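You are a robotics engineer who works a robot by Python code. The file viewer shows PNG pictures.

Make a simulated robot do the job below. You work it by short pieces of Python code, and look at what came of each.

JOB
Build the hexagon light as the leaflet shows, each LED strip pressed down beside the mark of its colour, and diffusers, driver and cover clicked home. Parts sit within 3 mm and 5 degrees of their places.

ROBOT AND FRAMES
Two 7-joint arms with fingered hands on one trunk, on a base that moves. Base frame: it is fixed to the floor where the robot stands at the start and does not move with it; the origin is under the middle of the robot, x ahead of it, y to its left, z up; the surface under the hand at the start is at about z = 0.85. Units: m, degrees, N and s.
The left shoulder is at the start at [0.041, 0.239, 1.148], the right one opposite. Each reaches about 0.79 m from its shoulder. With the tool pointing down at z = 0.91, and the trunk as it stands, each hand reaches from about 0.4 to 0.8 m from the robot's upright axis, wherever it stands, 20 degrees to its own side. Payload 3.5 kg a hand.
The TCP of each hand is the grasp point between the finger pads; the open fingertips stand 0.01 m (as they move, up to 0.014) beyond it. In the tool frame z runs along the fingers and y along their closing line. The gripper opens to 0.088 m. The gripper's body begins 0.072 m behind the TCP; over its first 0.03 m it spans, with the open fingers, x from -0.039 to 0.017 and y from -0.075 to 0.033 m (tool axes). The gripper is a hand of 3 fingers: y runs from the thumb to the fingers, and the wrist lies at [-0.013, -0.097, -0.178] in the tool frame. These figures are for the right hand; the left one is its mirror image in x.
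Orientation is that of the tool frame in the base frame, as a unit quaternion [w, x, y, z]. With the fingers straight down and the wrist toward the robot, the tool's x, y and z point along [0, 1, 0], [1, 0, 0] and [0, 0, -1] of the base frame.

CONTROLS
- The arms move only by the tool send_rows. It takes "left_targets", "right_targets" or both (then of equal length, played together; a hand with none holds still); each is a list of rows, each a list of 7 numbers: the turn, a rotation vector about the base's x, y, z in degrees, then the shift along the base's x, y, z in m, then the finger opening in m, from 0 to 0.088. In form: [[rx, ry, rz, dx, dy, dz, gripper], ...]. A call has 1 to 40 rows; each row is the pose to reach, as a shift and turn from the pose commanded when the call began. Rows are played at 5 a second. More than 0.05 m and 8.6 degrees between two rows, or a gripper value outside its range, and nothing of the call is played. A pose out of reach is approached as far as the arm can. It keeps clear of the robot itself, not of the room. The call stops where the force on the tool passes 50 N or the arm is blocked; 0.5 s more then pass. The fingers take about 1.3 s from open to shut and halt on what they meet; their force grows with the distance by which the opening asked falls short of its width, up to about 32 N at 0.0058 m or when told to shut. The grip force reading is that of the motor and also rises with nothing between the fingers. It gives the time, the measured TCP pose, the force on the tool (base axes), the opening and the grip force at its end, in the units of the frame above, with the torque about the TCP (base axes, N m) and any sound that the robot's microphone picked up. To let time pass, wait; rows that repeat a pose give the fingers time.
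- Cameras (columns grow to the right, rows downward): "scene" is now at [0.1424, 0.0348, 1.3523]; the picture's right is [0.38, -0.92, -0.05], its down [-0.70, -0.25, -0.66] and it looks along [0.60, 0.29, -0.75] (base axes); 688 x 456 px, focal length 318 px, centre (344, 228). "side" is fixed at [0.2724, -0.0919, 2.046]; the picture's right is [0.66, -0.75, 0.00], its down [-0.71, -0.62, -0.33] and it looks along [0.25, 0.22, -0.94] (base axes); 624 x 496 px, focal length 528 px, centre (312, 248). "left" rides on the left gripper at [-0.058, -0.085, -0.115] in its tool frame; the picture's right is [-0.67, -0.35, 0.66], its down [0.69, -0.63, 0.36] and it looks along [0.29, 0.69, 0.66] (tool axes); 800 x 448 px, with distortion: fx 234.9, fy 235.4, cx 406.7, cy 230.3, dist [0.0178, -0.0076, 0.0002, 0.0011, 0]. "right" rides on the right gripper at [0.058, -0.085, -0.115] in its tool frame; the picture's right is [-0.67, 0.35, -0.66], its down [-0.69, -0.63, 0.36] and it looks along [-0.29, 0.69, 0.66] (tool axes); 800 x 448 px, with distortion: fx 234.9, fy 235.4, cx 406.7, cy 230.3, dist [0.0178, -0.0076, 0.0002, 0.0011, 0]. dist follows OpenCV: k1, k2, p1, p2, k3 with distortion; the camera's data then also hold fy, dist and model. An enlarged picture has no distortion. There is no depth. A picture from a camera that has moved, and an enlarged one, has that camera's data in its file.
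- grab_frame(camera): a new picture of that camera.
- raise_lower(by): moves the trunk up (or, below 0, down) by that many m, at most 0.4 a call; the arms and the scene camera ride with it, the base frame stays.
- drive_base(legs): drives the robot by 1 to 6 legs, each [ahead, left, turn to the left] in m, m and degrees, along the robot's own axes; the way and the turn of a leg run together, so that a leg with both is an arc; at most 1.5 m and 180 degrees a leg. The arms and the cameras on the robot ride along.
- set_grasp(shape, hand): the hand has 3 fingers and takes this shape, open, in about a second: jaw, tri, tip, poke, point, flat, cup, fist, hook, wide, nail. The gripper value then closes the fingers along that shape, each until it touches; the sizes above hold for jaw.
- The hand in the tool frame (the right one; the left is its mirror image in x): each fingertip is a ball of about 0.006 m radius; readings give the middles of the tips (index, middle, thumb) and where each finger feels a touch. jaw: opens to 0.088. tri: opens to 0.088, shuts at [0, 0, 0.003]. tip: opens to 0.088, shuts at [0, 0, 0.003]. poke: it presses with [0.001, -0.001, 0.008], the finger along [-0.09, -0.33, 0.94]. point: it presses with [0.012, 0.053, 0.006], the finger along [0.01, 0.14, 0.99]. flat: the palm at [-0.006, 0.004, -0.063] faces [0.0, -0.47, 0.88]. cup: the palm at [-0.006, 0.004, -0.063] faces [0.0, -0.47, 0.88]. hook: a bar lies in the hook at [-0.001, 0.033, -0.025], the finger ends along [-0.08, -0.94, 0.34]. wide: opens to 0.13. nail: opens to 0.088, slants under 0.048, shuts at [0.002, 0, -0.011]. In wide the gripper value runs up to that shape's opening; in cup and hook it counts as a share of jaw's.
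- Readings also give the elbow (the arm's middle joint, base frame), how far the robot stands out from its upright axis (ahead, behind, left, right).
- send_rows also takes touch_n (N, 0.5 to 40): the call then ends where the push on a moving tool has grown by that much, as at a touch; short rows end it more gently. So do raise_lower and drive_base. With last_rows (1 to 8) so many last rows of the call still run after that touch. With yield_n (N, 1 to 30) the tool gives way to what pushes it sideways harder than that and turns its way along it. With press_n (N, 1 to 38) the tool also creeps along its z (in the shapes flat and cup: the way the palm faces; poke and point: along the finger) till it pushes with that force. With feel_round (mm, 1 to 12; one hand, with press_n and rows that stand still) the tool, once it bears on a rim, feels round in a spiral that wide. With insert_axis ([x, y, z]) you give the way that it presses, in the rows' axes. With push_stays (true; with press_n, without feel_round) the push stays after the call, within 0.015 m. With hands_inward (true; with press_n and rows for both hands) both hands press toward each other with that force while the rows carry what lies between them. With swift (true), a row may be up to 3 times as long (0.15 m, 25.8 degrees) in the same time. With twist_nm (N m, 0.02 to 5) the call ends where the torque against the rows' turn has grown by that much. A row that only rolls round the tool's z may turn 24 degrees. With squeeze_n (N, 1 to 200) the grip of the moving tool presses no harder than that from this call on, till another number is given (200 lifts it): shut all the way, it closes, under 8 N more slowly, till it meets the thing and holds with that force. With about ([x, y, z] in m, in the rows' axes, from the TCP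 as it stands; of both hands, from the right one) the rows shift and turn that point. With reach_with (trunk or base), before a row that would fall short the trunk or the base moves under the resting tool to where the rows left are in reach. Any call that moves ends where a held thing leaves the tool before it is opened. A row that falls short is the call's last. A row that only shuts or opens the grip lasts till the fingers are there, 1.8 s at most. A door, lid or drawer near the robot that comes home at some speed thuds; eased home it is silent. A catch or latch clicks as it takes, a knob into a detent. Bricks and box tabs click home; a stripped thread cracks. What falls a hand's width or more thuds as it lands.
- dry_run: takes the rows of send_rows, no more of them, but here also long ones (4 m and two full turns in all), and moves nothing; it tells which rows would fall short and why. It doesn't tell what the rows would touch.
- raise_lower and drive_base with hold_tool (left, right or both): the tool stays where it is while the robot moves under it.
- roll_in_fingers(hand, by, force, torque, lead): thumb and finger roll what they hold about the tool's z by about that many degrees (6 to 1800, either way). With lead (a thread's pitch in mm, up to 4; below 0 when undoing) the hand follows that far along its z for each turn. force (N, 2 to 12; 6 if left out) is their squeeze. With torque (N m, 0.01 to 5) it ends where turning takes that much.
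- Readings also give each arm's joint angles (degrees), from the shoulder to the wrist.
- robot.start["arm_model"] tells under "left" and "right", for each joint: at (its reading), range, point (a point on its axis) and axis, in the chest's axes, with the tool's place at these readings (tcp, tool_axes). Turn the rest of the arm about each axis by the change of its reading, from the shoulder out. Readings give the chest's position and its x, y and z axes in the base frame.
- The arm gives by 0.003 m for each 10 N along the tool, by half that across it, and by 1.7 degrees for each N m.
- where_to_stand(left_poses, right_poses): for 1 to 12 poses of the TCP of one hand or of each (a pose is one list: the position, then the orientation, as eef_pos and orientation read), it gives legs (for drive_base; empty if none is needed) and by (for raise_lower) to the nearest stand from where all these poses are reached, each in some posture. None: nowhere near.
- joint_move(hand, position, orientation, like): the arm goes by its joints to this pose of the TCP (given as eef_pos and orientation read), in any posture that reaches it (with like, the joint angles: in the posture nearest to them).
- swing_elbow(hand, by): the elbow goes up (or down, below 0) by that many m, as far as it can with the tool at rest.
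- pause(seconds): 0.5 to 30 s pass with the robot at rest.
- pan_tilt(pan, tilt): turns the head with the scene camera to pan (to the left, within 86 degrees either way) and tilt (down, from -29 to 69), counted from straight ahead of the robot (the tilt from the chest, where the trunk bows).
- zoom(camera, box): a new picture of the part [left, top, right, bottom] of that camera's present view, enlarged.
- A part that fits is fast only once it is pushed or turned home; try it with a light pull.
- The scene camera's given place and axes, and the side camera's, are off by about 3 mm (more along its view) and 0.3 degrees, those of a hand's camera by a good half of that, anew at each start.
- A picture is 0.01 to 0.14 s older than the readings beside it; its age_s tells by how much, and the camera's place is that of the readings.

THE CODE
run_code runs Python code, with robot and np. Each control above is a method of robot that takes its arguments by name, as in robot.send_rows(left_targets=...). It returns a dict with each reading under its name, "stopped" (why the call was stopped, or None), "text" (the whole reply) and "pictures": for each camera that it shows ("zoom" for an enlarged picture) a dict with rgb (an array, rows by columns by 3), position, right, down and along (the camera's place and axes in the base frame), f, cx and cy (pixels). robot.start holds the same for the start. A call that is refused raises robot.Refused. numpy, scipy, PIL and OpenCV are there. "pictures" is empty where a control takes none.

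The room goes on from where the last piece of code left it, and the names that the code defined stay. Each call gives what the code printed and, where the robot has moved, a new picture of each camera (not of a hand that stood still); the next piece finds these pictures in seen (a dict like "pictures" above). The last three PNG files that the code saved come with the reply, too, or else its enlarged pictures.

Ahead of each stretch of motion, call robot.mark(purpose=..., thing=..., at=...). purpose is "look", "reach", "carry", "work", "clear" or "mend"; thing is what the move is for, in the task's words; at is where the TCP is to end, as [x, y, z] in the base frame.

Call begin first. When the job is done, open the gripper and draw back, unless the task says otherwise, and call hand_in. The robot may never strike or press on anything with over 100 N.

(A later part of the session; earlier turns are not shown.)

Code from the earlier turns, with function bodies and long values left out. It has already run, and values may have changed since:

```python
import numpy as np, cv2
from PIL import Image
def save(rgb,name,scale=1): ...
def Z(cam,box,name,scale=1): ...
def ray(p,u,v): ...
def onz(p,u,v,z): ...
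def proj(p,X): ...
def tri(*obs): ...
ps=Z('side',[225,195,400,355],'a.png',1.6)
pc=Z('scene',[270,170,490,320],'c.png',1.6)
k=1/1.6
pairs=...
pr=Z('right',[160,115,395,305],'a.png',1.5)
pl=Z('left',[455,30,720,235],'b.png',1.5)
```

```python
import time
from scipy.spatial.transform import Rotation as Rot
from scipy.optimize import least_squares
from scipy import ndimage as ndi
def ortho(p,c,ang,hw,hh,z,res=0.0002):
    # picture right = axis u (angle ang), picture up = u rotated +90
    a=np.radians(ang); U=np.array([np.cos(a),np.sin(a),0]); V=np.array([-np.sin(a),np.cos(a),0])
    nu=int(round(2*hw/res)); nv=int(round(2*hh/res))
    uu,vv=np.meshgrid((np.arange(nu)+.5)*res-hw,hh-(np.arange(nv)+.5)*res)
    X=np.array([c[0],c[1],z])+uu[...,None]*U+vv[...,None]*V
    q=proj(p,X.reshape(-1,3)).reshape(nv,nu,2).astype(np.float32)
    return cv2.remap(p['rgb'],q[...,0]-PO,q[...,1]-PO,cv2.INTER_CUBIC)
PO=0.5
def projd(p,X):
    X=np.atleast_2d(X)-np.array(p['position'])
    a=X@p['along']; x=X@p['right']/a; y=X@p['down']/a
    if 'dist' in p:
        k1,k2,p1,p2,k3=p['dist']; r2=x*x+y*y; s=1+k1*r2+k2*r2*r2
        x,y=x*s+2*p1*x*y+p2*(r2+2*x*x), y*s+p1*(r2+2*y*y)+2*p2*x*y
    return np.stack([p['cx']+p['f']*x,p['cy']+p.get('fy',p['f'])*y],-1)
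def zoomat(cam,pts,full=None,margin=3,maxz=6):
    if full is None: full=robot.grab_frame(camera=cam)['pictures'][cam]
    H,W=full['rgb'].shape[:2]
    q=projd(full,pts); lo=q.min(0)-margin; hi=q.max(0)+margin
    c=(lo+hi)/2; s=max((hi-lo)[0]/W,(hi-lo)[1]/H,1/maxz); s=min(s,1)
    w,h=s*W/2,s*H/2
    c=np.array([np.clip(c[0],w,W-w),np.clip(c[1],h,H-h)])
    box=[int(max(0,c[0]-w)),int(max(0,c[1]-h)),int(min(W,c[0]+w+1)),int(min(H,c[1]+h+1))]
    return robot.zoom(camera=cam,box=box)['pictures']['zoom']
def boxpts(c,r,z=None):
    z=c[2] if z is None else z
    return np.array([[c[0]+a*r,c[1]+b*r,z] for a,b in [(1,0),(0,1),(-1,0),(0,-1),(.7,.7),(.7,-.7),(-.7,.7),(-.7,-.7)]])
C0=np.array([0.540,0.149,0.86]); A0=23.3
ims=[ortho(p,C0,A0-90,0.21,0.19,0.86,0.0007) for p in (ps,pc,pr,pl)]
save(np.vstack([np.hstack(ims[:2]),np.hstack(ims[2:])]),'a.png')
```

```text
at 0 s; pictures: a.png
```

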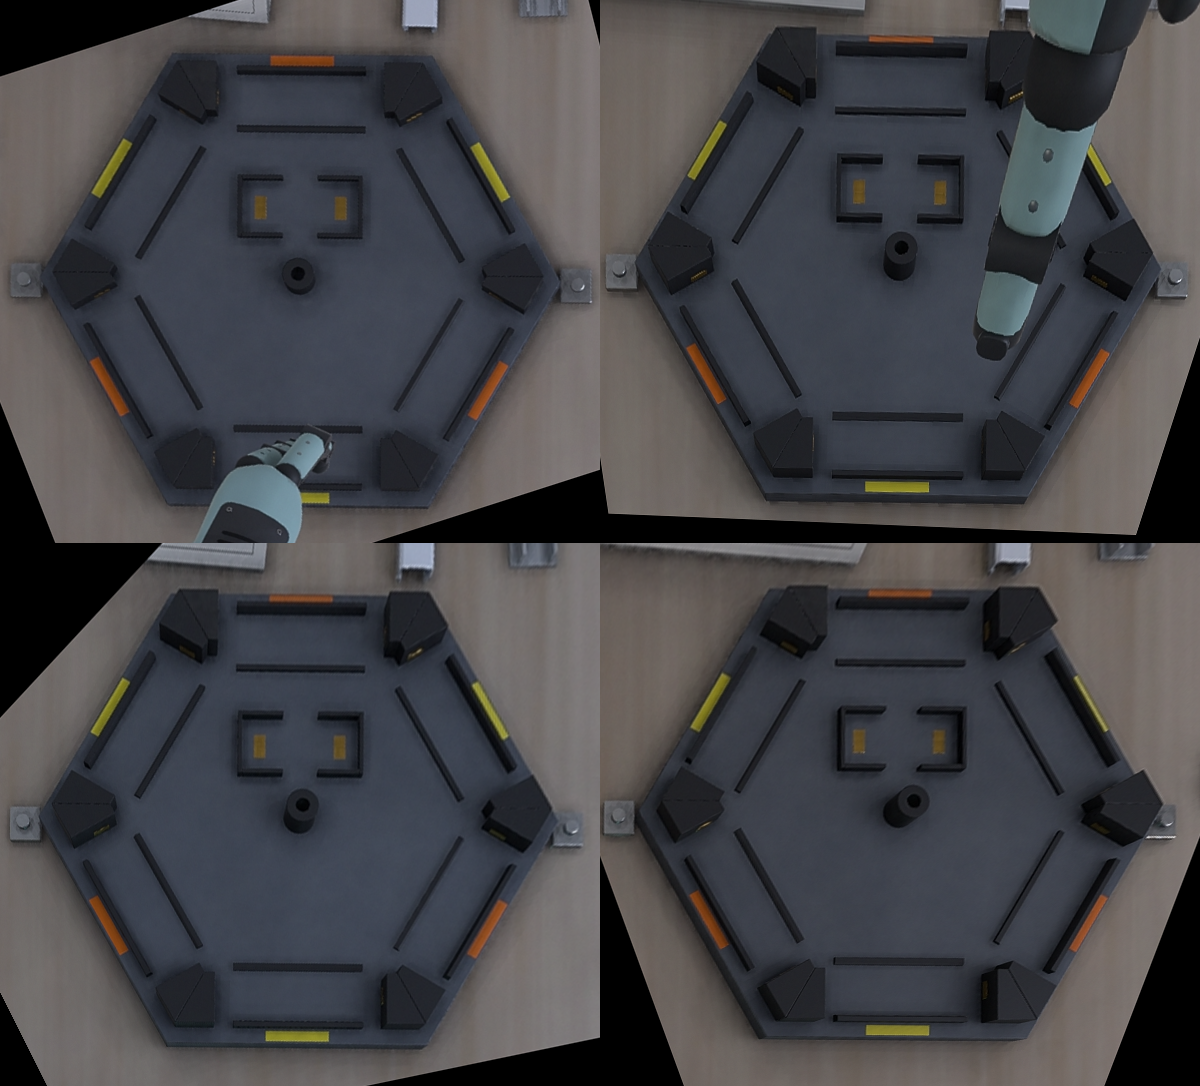

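```python
def uvec(a): a=np.radians(a); return np.array([np.cos(a),np.sin(a),0.])
def camrec(p): return {k:np.array(p[k],float) for k in ('position','right','down','along')}
def toray(p,X):
    X=X-np.array(p['position']); a=X@p['along']; return np.array([X@p['right']/a,X@p['down']/a])
def chroma(im):
    im=im.astype(float); return im[...,0]-im[...,2]
def edge(prof,rising,lev):
    idx=np.where(prof>lev)[0]
    if len(idx)==0: return None
    if rising:
        i=idx[0]
        if i==0: return None
        return i-1+(lev-prof[i-1])/(prof[i]-prof[i-1])+.5
    i=idx[-1]
    if i==len(prof)-1: return None
    return i+(prof[i]-lev)/(prof[i]-prof[i+1])+.5
def mark_corners(p,c,nang,z,res=0.0001,hw=0.035,hh=0.016):
    im=ortho(p,c,nang-90,hw,hh,z,res); ch=ndi.gaussian_filter(chroma(im),1.5)
    hi=np.percentile(ch,97.5); 
    if hi<45: return None,im
    m=ch>max(40,hi*.6); lab,n=ndi.label(m); 
    sz=ndi.sum(m,lab,range(1,n+1)); m=lab==(np.argmax(sz)+1)
    hi=np.median(ch[m]); lev=(hi-18)/2
    ch2=np.where(ndi.binary_dilation(m,iterations=9),ch,-18)
    ys,xs=np.where(m); x0,x1=xs.min(),xs.max()
    if (x1-x0)*res<0.041: return None,im
    X=np.arange(x0+25,x1-25,4); Y=[edge(ch2[:,x],True,lev) for x in X]
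    if any(y is None for y in Y): return None,im
    co=np.polyfit(X+.5,Y,1)
    yl=int(np.polyval(co,x0)+14); yr=int(np.polyval(co,x1)+14)
    xl=edge(ch2[yl-3:yl+8].mean(0),True,lev); xr=edge(ch2[yr-3:yr+8].mean(0),False,lev)
    if xl is None or xr is None: return None,im
    U=uvec(nang-90);V=uvec(nang); out=[]
    for x in (xl,xr):
        y=np.polyval(co,x); out.append(np.array([c[0],c[1],z])+U*(x*res-hw)+V*(hh-y*res))
        cv2.circle(im,(int(x),int(y)),4,(255,0,255),1)
    return out,im
def pad_center(p,c,ang,z,res=0.0001,hw=0.014,hh=0.018):
    im=ortho(p,c,ang-90,hw,hh,z,res); ch=ndi.gaussian_filter(chroma(im),1.5)
    m=ch>20; lab,n=ndi.label(m)
    if n==0: return None,im
    sz=ndi.sum(m,lab,range(1,n+1)); m=lab==(np.argmax(sz)+1)
    ys,xs=np.where(m); x,y=xs.mean()+.5,ys.mean()+.5
    return np.array([c[0],c[1],z])+uvec(ang-90)*(x*res-hw)+uvec(ang)*(hh-y*res),im
OBS=[]
def observe_plate(cam,C,A,z,which=range(6),pads=True,tag=None,store=True):
    full=robot.grab_frame(camera=cam)['pictures'][cam]; H,W=full['rgb'].shape[:2]; ims=[]; new=[]
    for k in which:
        c=np.array([C[0],C[1],z])+uvec(A+60*k)*0.151
        q=projd(full,boxpts(c,0.025))
        if (c-full['position'])@full['along']<0.03 or q.min()<0 or (q[:,0]>W).any() or (q[:,1]>H).any(): continue
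        p=zoomat(cam,boxpts(c,0.036),full)
        cs,im=mark_corners(p,c,A+60*k,z); ims.append(im[::2,::2])
        if cs:
            for s,X in zip((-1,1),cs): new.append(dict(cam=cam,pose=camrec(p),feat=('m',k,s),ray=toray(p,X),X=X,tag=tag))
    if pads:
      for s in (-1,1):
        c=np.array([C[0],C[1],z])+uvec(A)*0.047+uvec(A-90)*s*0.028
        q=projd(full,boxpts(c,0.012))
        if (c-full['position'])@full['along']<0.03 or q.min()<0 or (q[:,0]>W).any() or (q[:,1]>H).any(): continue
        p=zoomat(cam,boxpts(c,0.02),full)
        X,im=pad_center(p,c,A,z)
        if X is not None: new.append(dict(cam=cam,pose=camrec(p),feat=('p',0,s),ray=toray(p,X),X=X,tag=tag))
    if store: OBS.extend(new)
    return new,ims
allims=[]
for cam in ['side','scene','right','left']:
    new,ims=observe_plate(cam,C0,A0,0.86,tag='start')
    print(cam,[(o['feat'],o['X'][:2].round(4).tolist()) for o in new])
    allims.append(np.vstack(ims))
save(np.hstack(allims),'a.png')
```

```text
side [(('m', 0, -1), [0.6706, 0.2277]), (('m', 0, 1), [0.6877, 0.1869]), (('m', 1, -1), [0.5327, 0.305]), (('m', 1, 1), [0.5766, 0.2994]), (('m', 2, -1), [0.3968, 0.2242]), (('m', 2, 1), [0.4237, 0.2594]), (('m', 4, -1), [0.537, -0.0111]), (('m', 4, 1), [0.4931, -0.0055]), (('m', 5, -1), [0.6727, 0.0696]), (('m', 5, 1), [0.6459, 0.0344]), (('p', 0, -1), [0.5701, 0.1921]), (('p', 0, 1), [0.5918, 0.1404])]
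scene [(('m', 0, -1), [0.6827, 0.234]), (('m', 0, 1), [0.6998, 0.1925]), (('m', 1, -1), [0.5425, 0.3124]), (('m', 1, 1), [0.5873, 0.3068]), (('m', 2, -1), [0.4042, 0.2295]), (('m', 2, 1), [0.4315, 0.2654]), (('m', 3, -1), [0.4059, 0.0691]), (('m', 3, 1), [0.3886, 0.1103]), (('m', 4, -1), [0.5453, -0.0087]), (('m', 4, 1), [0.5009, -0.0031]), (('p', 0, -1), [0.58, 0.1974]), (('p', 0, 1), [0.6017, 0.1449])]
right [(('m', 0, -1), [0.6724, 0.2294]), (('m', 0, 1), [0.6894, 0.1888]), (('m', 1, -1), [0.5349, 0.3066]), (('m', 1, 1), [0.5787, 0.301]), (('m', 2, -1), [0.3995, 0.2258]), (('m', 2, 1), [0.4263, 0.2611]), (('m', 3, -1), [0.4019, 0.0677]), (('m', 3, 1), [0.3847, 0.1085]), (('m', 4, -1), [0.5396, -0.0094]), (('m', 4, 1), [0.4959, -0.0038]), (('m', 5, -1), [0.6745, 0.0716]), (('m', 5, 1), [0.648, 0.0364]), (('p', 0, -1), [0.5723, 0.1938]), (('p', 0, 1), [0.594, 0.1421])]
left [(('m', 0, -1), [0.6756, 0.2314]), (('m', 0, 1), [0.6928, 0.1907]), (('m', 1, -1), [0.538, 0.3082]), (('m', 1, 1), [0.5819, 0.3026]), (('m', 2, -1), [0.4033, 0.2272]), (('m', 2, 1), [0.4298, 0.2624]), (('m', 3, -1), [0.4059, 0.0691]), (('m', 3, 1), [0.3887, 0.1099]), (('m', 4, -1), [0.5437, -0.0077]), (('m', 4, 1), [0.4999, -0.0022]), (('m', 5, -1), [0.6786, 0.0735]), (('m', 5, 1), [0.6522, 0.0383]), (('p', 0, -1), [0.5758, 0.1956]), (('p', 0, 1), [0.5976, 0.1441])]
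at 0 s; pictures: a.png
```

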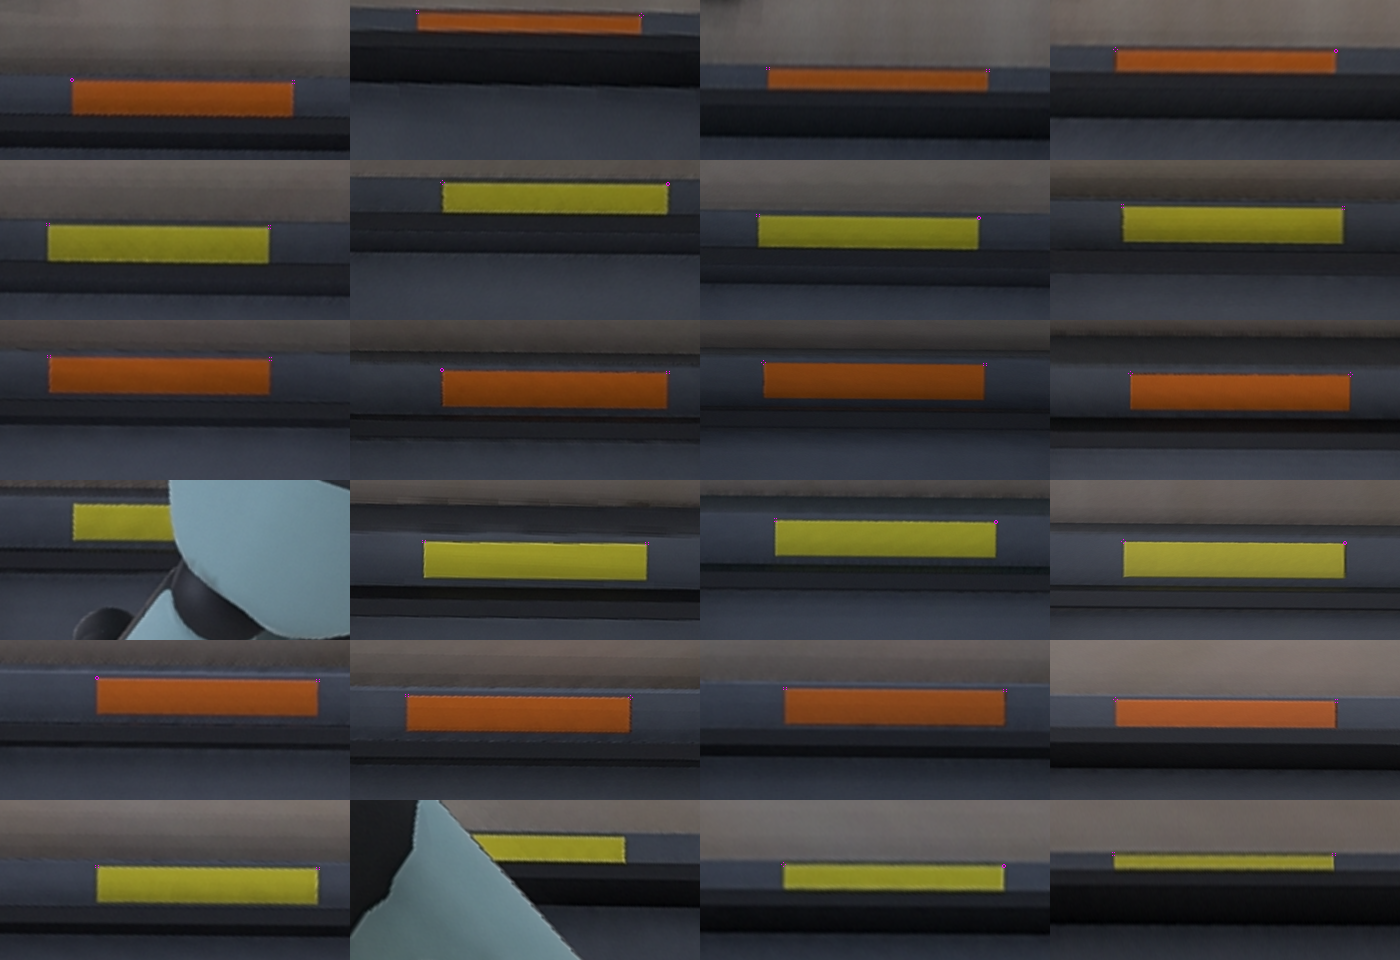

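```python
CAMS=['side','scene','right','left']
def Rcam(p): return np.stack([p['right'],p['down'],p['along']],1)
def corr_pose(p,d):
    R=Rcam(p); U,_,Vt=np.linalg.svd(R); R=U@Vt
    return np.array(p['position'])+R@d[:3], R@Rot.from_rotvec(d[3:]).as_matrix()
def featpos(f,P):
    cx,cy,z,A,ro,hl,pa,pb_=P
    c=np.array([cx,cy,z])
    if f[0]=='m': return c+uvec(A+60*f[1])*ro+uvec(A+60*f[1]-90)*hl*f[2]
    return c+uvec(A)*pb_+uvec(A-90)*pa*f[2]
SIG={'side':[.003,.003,.006,*[np.radians(.3)]*3],'scene':[.003,.003,.006,*[np.radians(.3)]*3],'right':[.0017,.0017,.003,*[np.radians(.17)]*3],'left':[.0017,.0017,.003,*[np.radians(.17)]*3]}
EXTRA=[]
def bundle(verbose=True,sig=0.00012):
    global P,D
    def res(x):
        P=x[:8]; r=[]
        D={c:x[8+6*i:14+6*i] for i,c in enumerate(CAMS)}
        for o in OBS:
            t,R=corr_pose(o['pose'],D[o['cam']]); X=R.T@(featpos(o['feat'],P)-t)
            r+=list((X[:2]/X[2]-o['ray'])*X[2]/o.get('sig',sig))
        for c in CAMS: r+=list(D[c]/SIG[c])
        for e in EXTRA: r+=list(np.atleast_1d(e(P,D)))
        return np.array(r)
    x0=np.r_[0.538,0.149,0.86,23,0.155,0.022,0.028,0.047,np.zeros(24)]
    s=least_squares(res,x0,x_scale=np.r_[[.001]*3,.1,[.001]*4,[.001]*24],loss='soft_l1',f_scale=2)
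    cov=np.linalg.inv(s.jac.T@s.jac); sd=np.sqrt(np.diag(cov))
    P=s.x[:8]; D={c:s.x[8+6*i:14+6*i] for i,c in enumerate(CAMS)}
    if verbose:
        print('P',P,'sd',sd[:8])
        for i,c in enumerate(CAMS): print(c,D[c][:3]*1000,np.degrees(D[c][3:]),'sd',sd[8+6*i:11+6*i]*1000)
        print('rms mm',np.sqrt(np.mean(s.fun[:2*len(OBS)]**2))*sig*1000)
    return s
s=bundle()
def fix(p,cam):
    q=dict(p); t,R=corr_pose(p,D[cam]); q['position']=t; q['right'],q['down'],q['along']=R.T; return q
```

```text
P [ 0.541   0.1489  0.8593 22.7632  0.157   0.0222  0.0281  0.0502] sd [0.0025 0.0013 0.0032 0.1123 0.0009 0.0001 0.0002 0.0003]
side [ 0.5776 -2.4567 -1.1414] [ 0.1424  0.0905 -0.0682] sd [2.1763 1.9763 4.386 ]
scene [-1.7778 -0.0566  5.0058] [-0.3293  0.33   -0.1886] sd [1.41   1.2426 1.8867]
right [-0.0282 -0.1546  0.8182] [0.1857 0.1655 0.1031] sd [1.2046 1.1932 1.8869]
left [ 0.9748 -0.1025 -3.3205] [ 0.0317 -0.2013  0.1315] sd [1.2215 1.3393 1.9831]
rms mm 0.04453472558125455
at 0 s; pictures: none, as the robot has not moved
```

```python
from PIL import ImageDraw
def grid(im,hw,hh,res,step=0.01,col=(0,255,255),fine=True):
    I=Image.fromarray(im.copy()); d=ImageDraw.Draw(I,'RGBA'); W,H=I.size
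    for i in range(-int(hw/step),int(hw/step)+1):
        x=(i*step+hw)/res; d.line([(x,0),(x,H)],fill=col+((110 if i==0 else 45),)); d.text((x+2,1),f'{i*step*1000:.0f}',fill=(255,255,0))
    for i in range(-int(hh/step),int(hh/step)+1):
        y=(hh-i*step)/res; d.line([(0,y),(W,y)],fill=col+((110 if i==0 else 45),)); d.text((1,y+1),f'{i*step*1000:.0f}',fill=(255,255,0))
    return np.array(I)
def gam(im,g=0.6): return (255*(im/255.)**g).astype(np.uint8)
def seat(k,r=0.127): return np.array([P[0],P[1],P[2]])+uvec(P[3]+60*k)*r
def view(cam,c,ang,hw,hh,z,res=0.00012,g=0.7,gr=True,full=None):
    a=uvec(ang);b=uvec(ang+90); c=np.array([c[0],c[1],z])
    p=fix(zoomat(cam,np.array([c+a*hw*i+b*hh*j for i in(-1,1) for j in(-1,1)]),full),cam)
    im=gam(ortho(p,c,ang,hw,hh,z,res),g)
    return (grid(im,hw,hh,res) if gr else im),p
i1,p1=view('side',seat(4),P[3]+240-90,0.08,0.036,P[2],g=.5)
i2,p2=view('side',seat(0),P[3]-90,0.08,0.036,P[2],g=.5)
save(np.vstack([i1,i2]),'a.png')
i1,p1=view('scene',seat(3),P[3]+180-90,0.08,0.036,P[2],g=.5)
i2,p2=view('left',seat(3),P[3]+180-90,0.08,0.036,P[2],g=.5)
save(np.vstack([i1,i2]),'b.png')
for cam in ['scene','side']: print(cam,fix(robot.start['pictures'][cam],cam)['position'])
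```

```text
scene [0.1448 0.0379 1.3487]
side [ 0.2742 -0.0911  2.0479]
at 0 s; pictures: a.png, b.png
```

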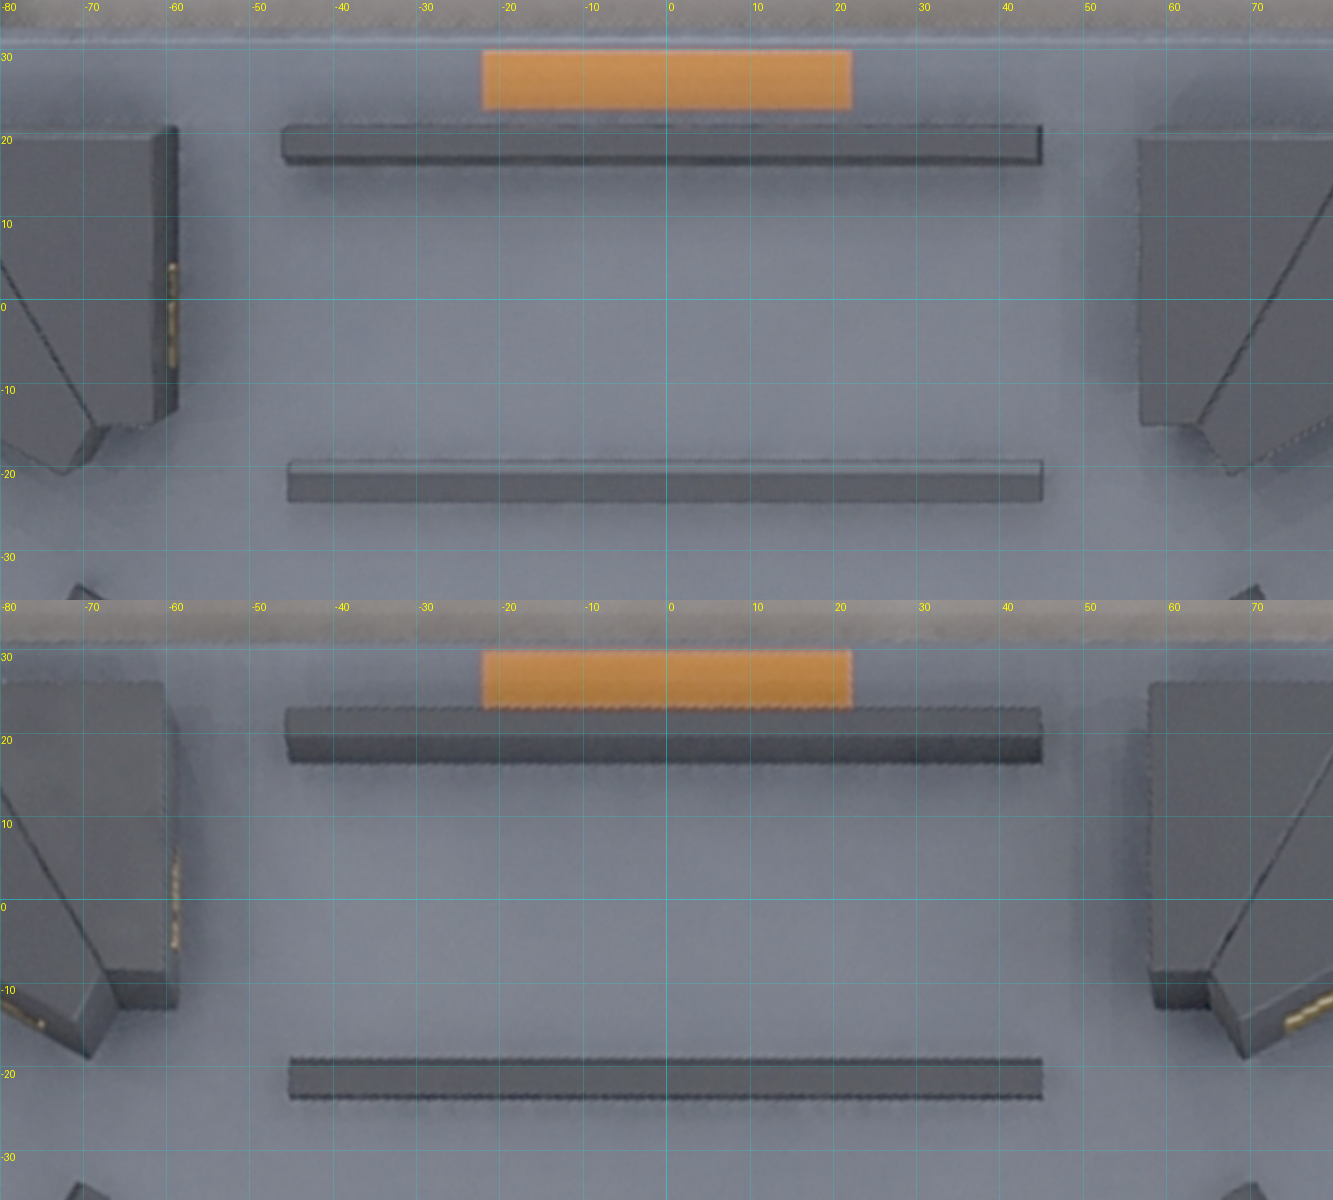

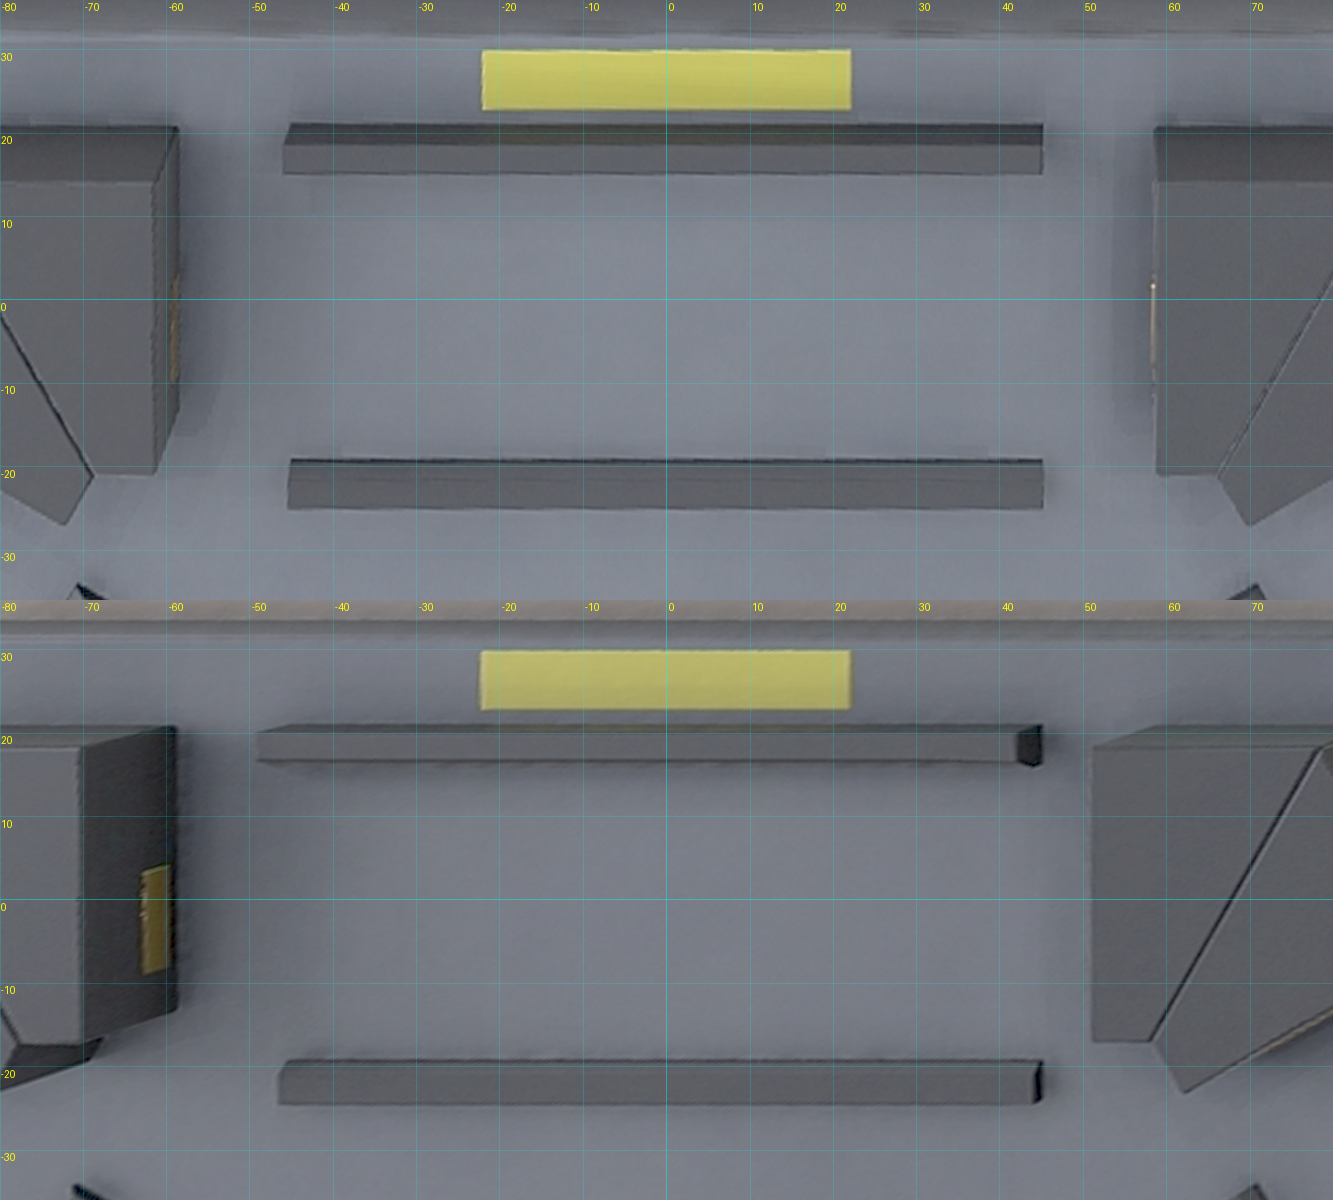

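```python
ZT=P[2]-0.009
side0=fix(robot.start['pictures']['side'],'side')
rough={'c1':((407,293),(455,306)),'c2':((397,351),(445,344)),'c3':((484,322),(529,310)),'c4':((490,374),(543,376)),'c5':((402,223),(408,183)),'c6':((88,257),(124,278)),
'd1':((366,216),(376,177)),'d2':((433,223),(446,185)),'d3':((378,150),(421,164)),'d4':((556,322),(560,275)),'d5':((163,301),(155,256))}
parts={}
for n,(a,b) in rough.items():
    A_=onz(side0,*a,ZT+.004);B_=onz(side0,*b,ZT+.004); c=(A_+B_)/2; d=B_-A_
    parts[n]=[c,np.degrees(np.arctan2(d[1],d[0]))]; print(n,c,parts[n][1],np.linalg.norm(d))
c,a=parts['c1']
i1,_=view('side',c,a,0.07,0.028,ZT,0.0001); i2,_=view('scene',c,a,0.07,0.028,ZT,0.0001)
save(np.vstack([i1,i2]),'a.png')
c,a=parts['c6']
i1,_=view('left',c,a,0.07,0.028,ZT,0.0001); i2,_=view('scene',c,a,0.07,0.028,ZT,0.0001)
save(np.vstack([i1,i2]),'b.png')
c,a=parts['d5']
i1,_=view('side',c,a,0.07,0.022,ZT,0.0001); i2,_=view('scene',c,a,0.07,0.022,ZT,0.0001);i3,_=view('left',c,a,0.07,0.022,ZT,0.0001)
save(np.vstack([i1,i2,i3]),'c.png')
```

```text
c1 [ 0.6794 -0.1062  0.8543] -64.65018448539375 0.11334427708742022
c2 [ 0.576  -0.1561  0.8543] -40.66564876446929 0.11021707981462876
c3 [ 0.7627 -0.2604  0.8543] -34.166140200052354 0.11041158188787589
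c4 [ 0.6667 -0.3518  0.8543] -50.95909349334345 0.11684219619826089
c5 [0.8342 0.0896 0.8543] 30.067076130153072 0.11029330339038572
c6 [0.2353 0.5196 0.8543] -78.34243900551631 0.10553492415731934
d1 [0.7925 0.164  0.8543] 26.005677845287572 0.1103072540877229
d2 [0.8883 0.0236 0.8543] 19.66659997602428 0.11038055097865233
d3 [0.9259 0.179  0.8543] -69.36150899703605 0.11495380493895288
d4 [ 0.8764 -0.3266  0.8543] 27.743374854683037 0.11513512069450314
d5 [0.2997 0.4059 0.8543] 56.12594961127091 0.11373634994170909
at 0 s; pictures: a.png, b.png, c.png
```

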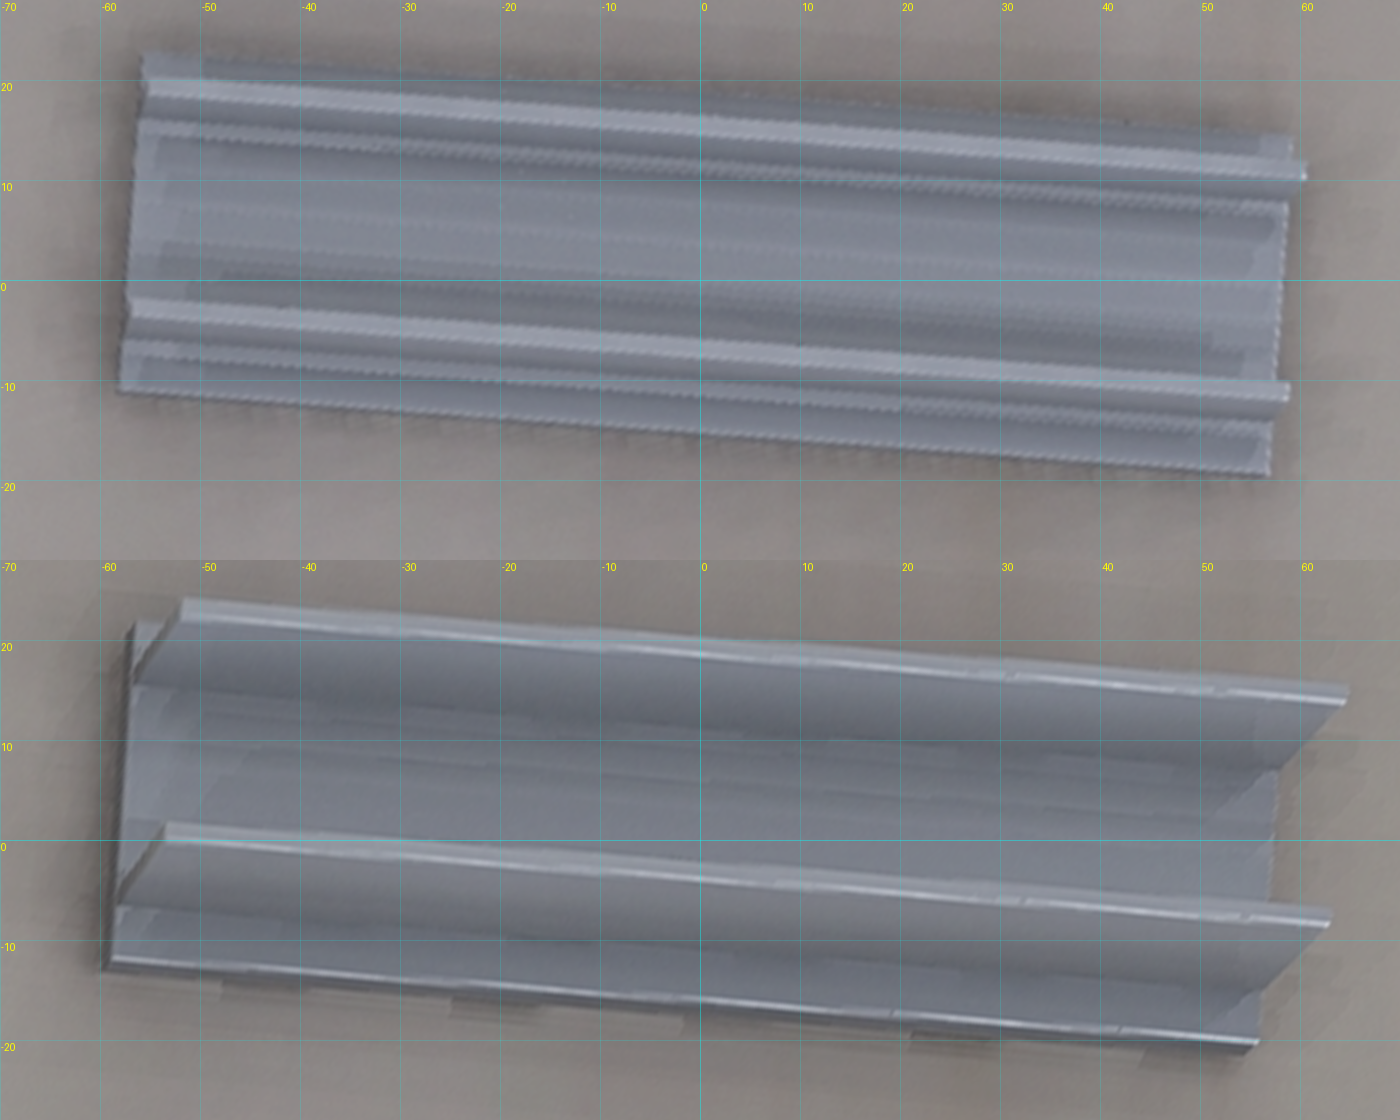

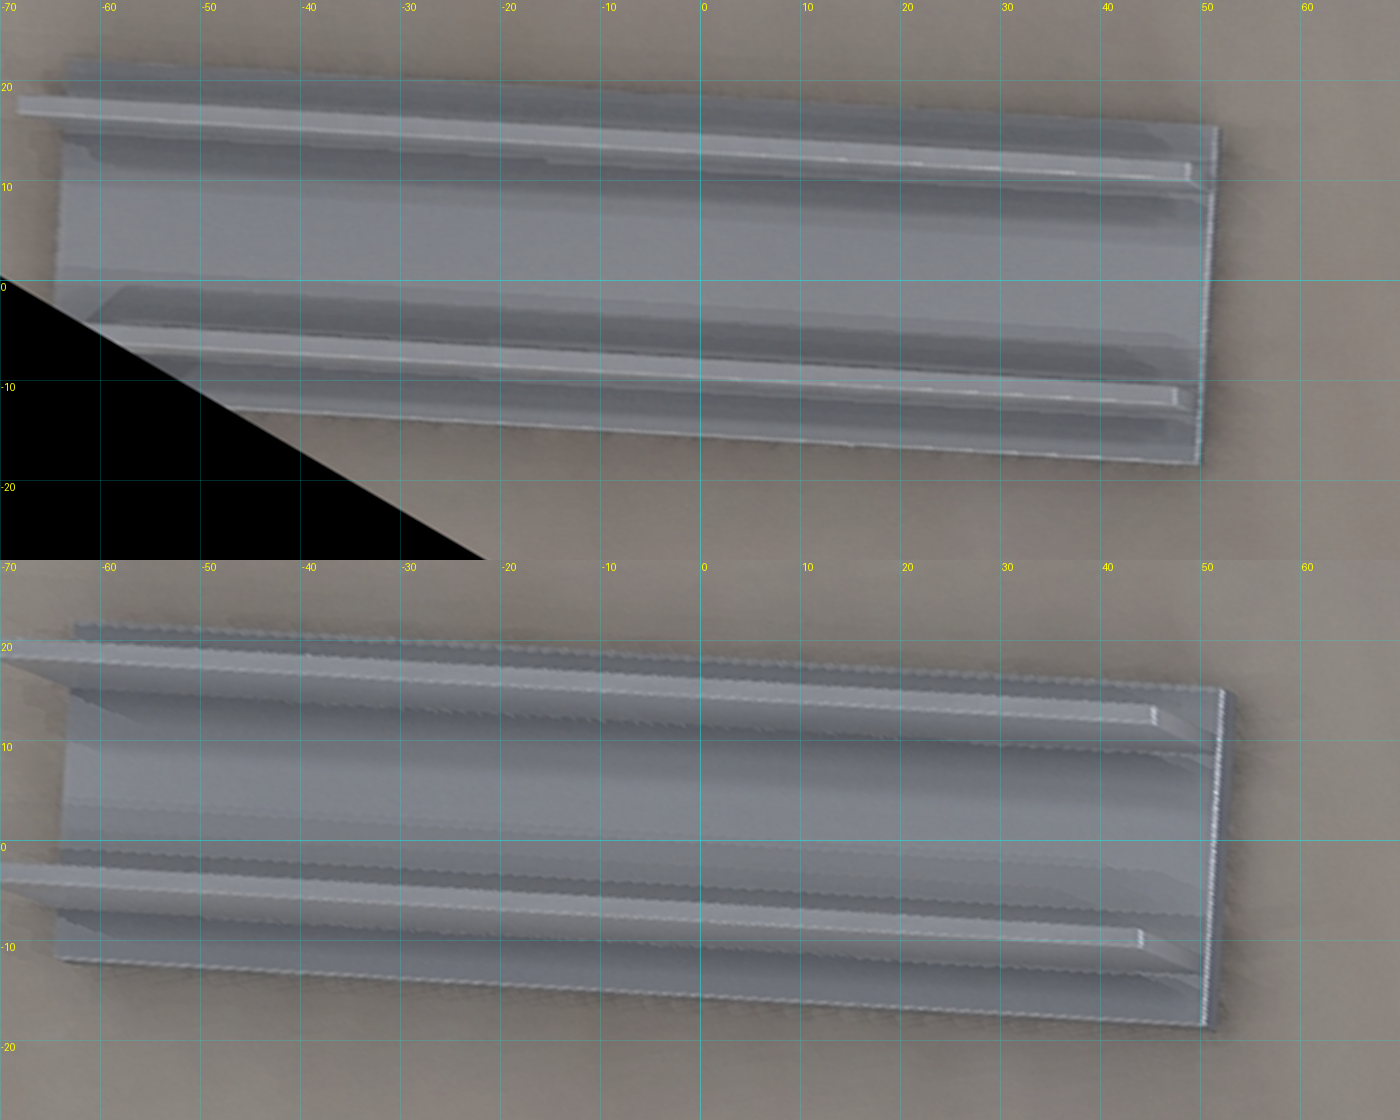

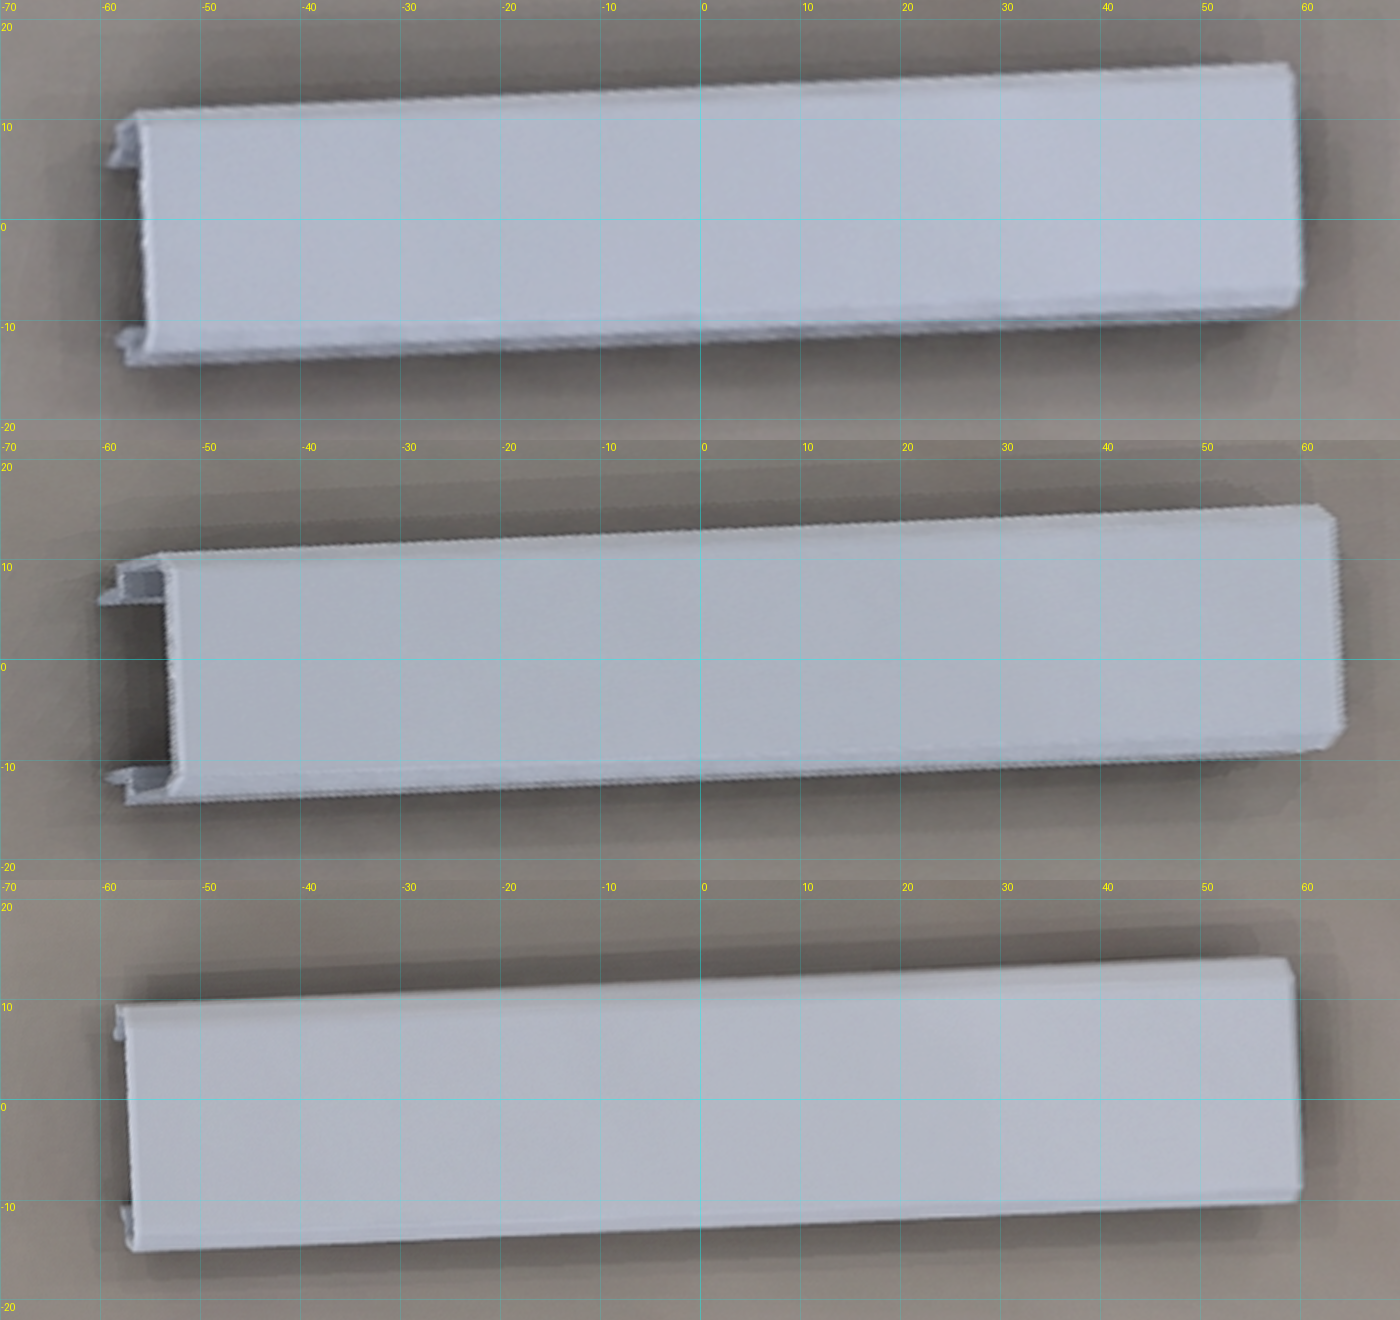

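```python
CP={cam:fix(robot.start['pictures'][cam],cam)['position'] for cam in CAMS}
def triuv(c,a,z,obs):
    A=np.zeros((3,3));b=np.zeros(3);R=[]
    for o,u,v in obs:
        o=CP[o] if isinstance(o,str) else o
        X=np.array([c[0],c[1],z])+uvec(a)*u/1000+uvec(a+90)*v/1000
        d=(X-o)/np.linalg.norm(X-o); M=np.eye(3)-np.outer(d,d); A+=M;b+=M@o;R.append((o,M))
    X=np.linalg.solve(A,b); Y=X-np.array([c[0],c[1],0])
    return np.array([Y@uvec(a)*1000,Y@uvec(a+90)*1000,(X[2]-P[2])*1000]).round(1),round(max(np.linalg.norm(M@(X-o)) for o,M in R)*1000,2)
c,a=parts['c1']
print('wall top',triuv(c,a,ZT,[('side',59,-11.1),('scene',63.2,-7.6)]),triuv(c,a,ZT,[('side',60.6,11),('scene',64.8,14.6)]))
print('floor top',triuv(c,a,ZT,[('side',56.8,-19.3),('scene',55.8,-20.1)]),triuv(c,a,ZT,[('side',-57.9,-11),('scene',-58.9,-11.8)]))
c,a=parts['c6']
print('wall top',triuv(c,a,ZT,[('left',47.6,-11.6),('scene',44.1,-9.8)]))
print('floor top',triuv(c,a,ZT,[('left',49.9,-18.3),('scene',50.4,-18.5)]))
c,a=parts['d5']
print('diff top',triuv(c,a,ZT,[('side',59.4,13.7),('scene',63.5,14),('left',59.4,12.1)]),triuv(c,a,ZT,[('side',60.3,-6.7),('scene',64.4,-6.4),('left',60.2,-8.4)]))
print('diff shoulder',triuv(c,a,ZT,[('side',-58.3,9.5),('scene',-58.3,9.5),('left',-58.4,9.4)]))
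print('diff foot',triuv(c,a,ZT,[('side',-59.2,5.5),('scene',-60.2,5.6),('left',-58.6,6)]))
cs=onz(side0,175,199,ZT+.01); print(cs)
i1,_=view('side',cs,P[3]-90,0.17,0.075,ZT+.012,0.00025); i2,_=view('scene',cs,P[3]-90,0.17,0.075,ZT+.012,0.00025)
save(np.vstack([i1,i2]),'a.png')
Z('scene',[215,185,285,245],'b.png',1.6)
Z('scene',[165,275,235,335],'c.png',1.6)
```

```text
wall top (array([ 57.7, -13. ,  -2.5]), np.float64(0.01)) (array([59.3,  9. , -2.5]), np.float64(0.03))
floor top (array([ 57.1, -18.8, -10.6]), np.float64(0.01)) (array([-57.8, -10.4, -10.8]), np.float64(0.09))
wall top (array([ 49.8, -12.3,  -2. ]), np.float64(0.07))
floor top (array([ 49.6, -18.2, -10. ]), np.float64(0.02))
diff top (array([56.4, 12.4, -1.4]), np.float64(0.36)) (array([57.3, -7.8, -1.5]), np.float64(0.45))
diff shoulder (array([-58.4,   9.4,  -8.8]), np.float64(0.04))
diff foot (array([-58.4,   6. , -11.6]), np.float64(0.17))
[0.4656 0.5219 0.8603]
at 0 s; pictures: a.png, b.png, c.png
```

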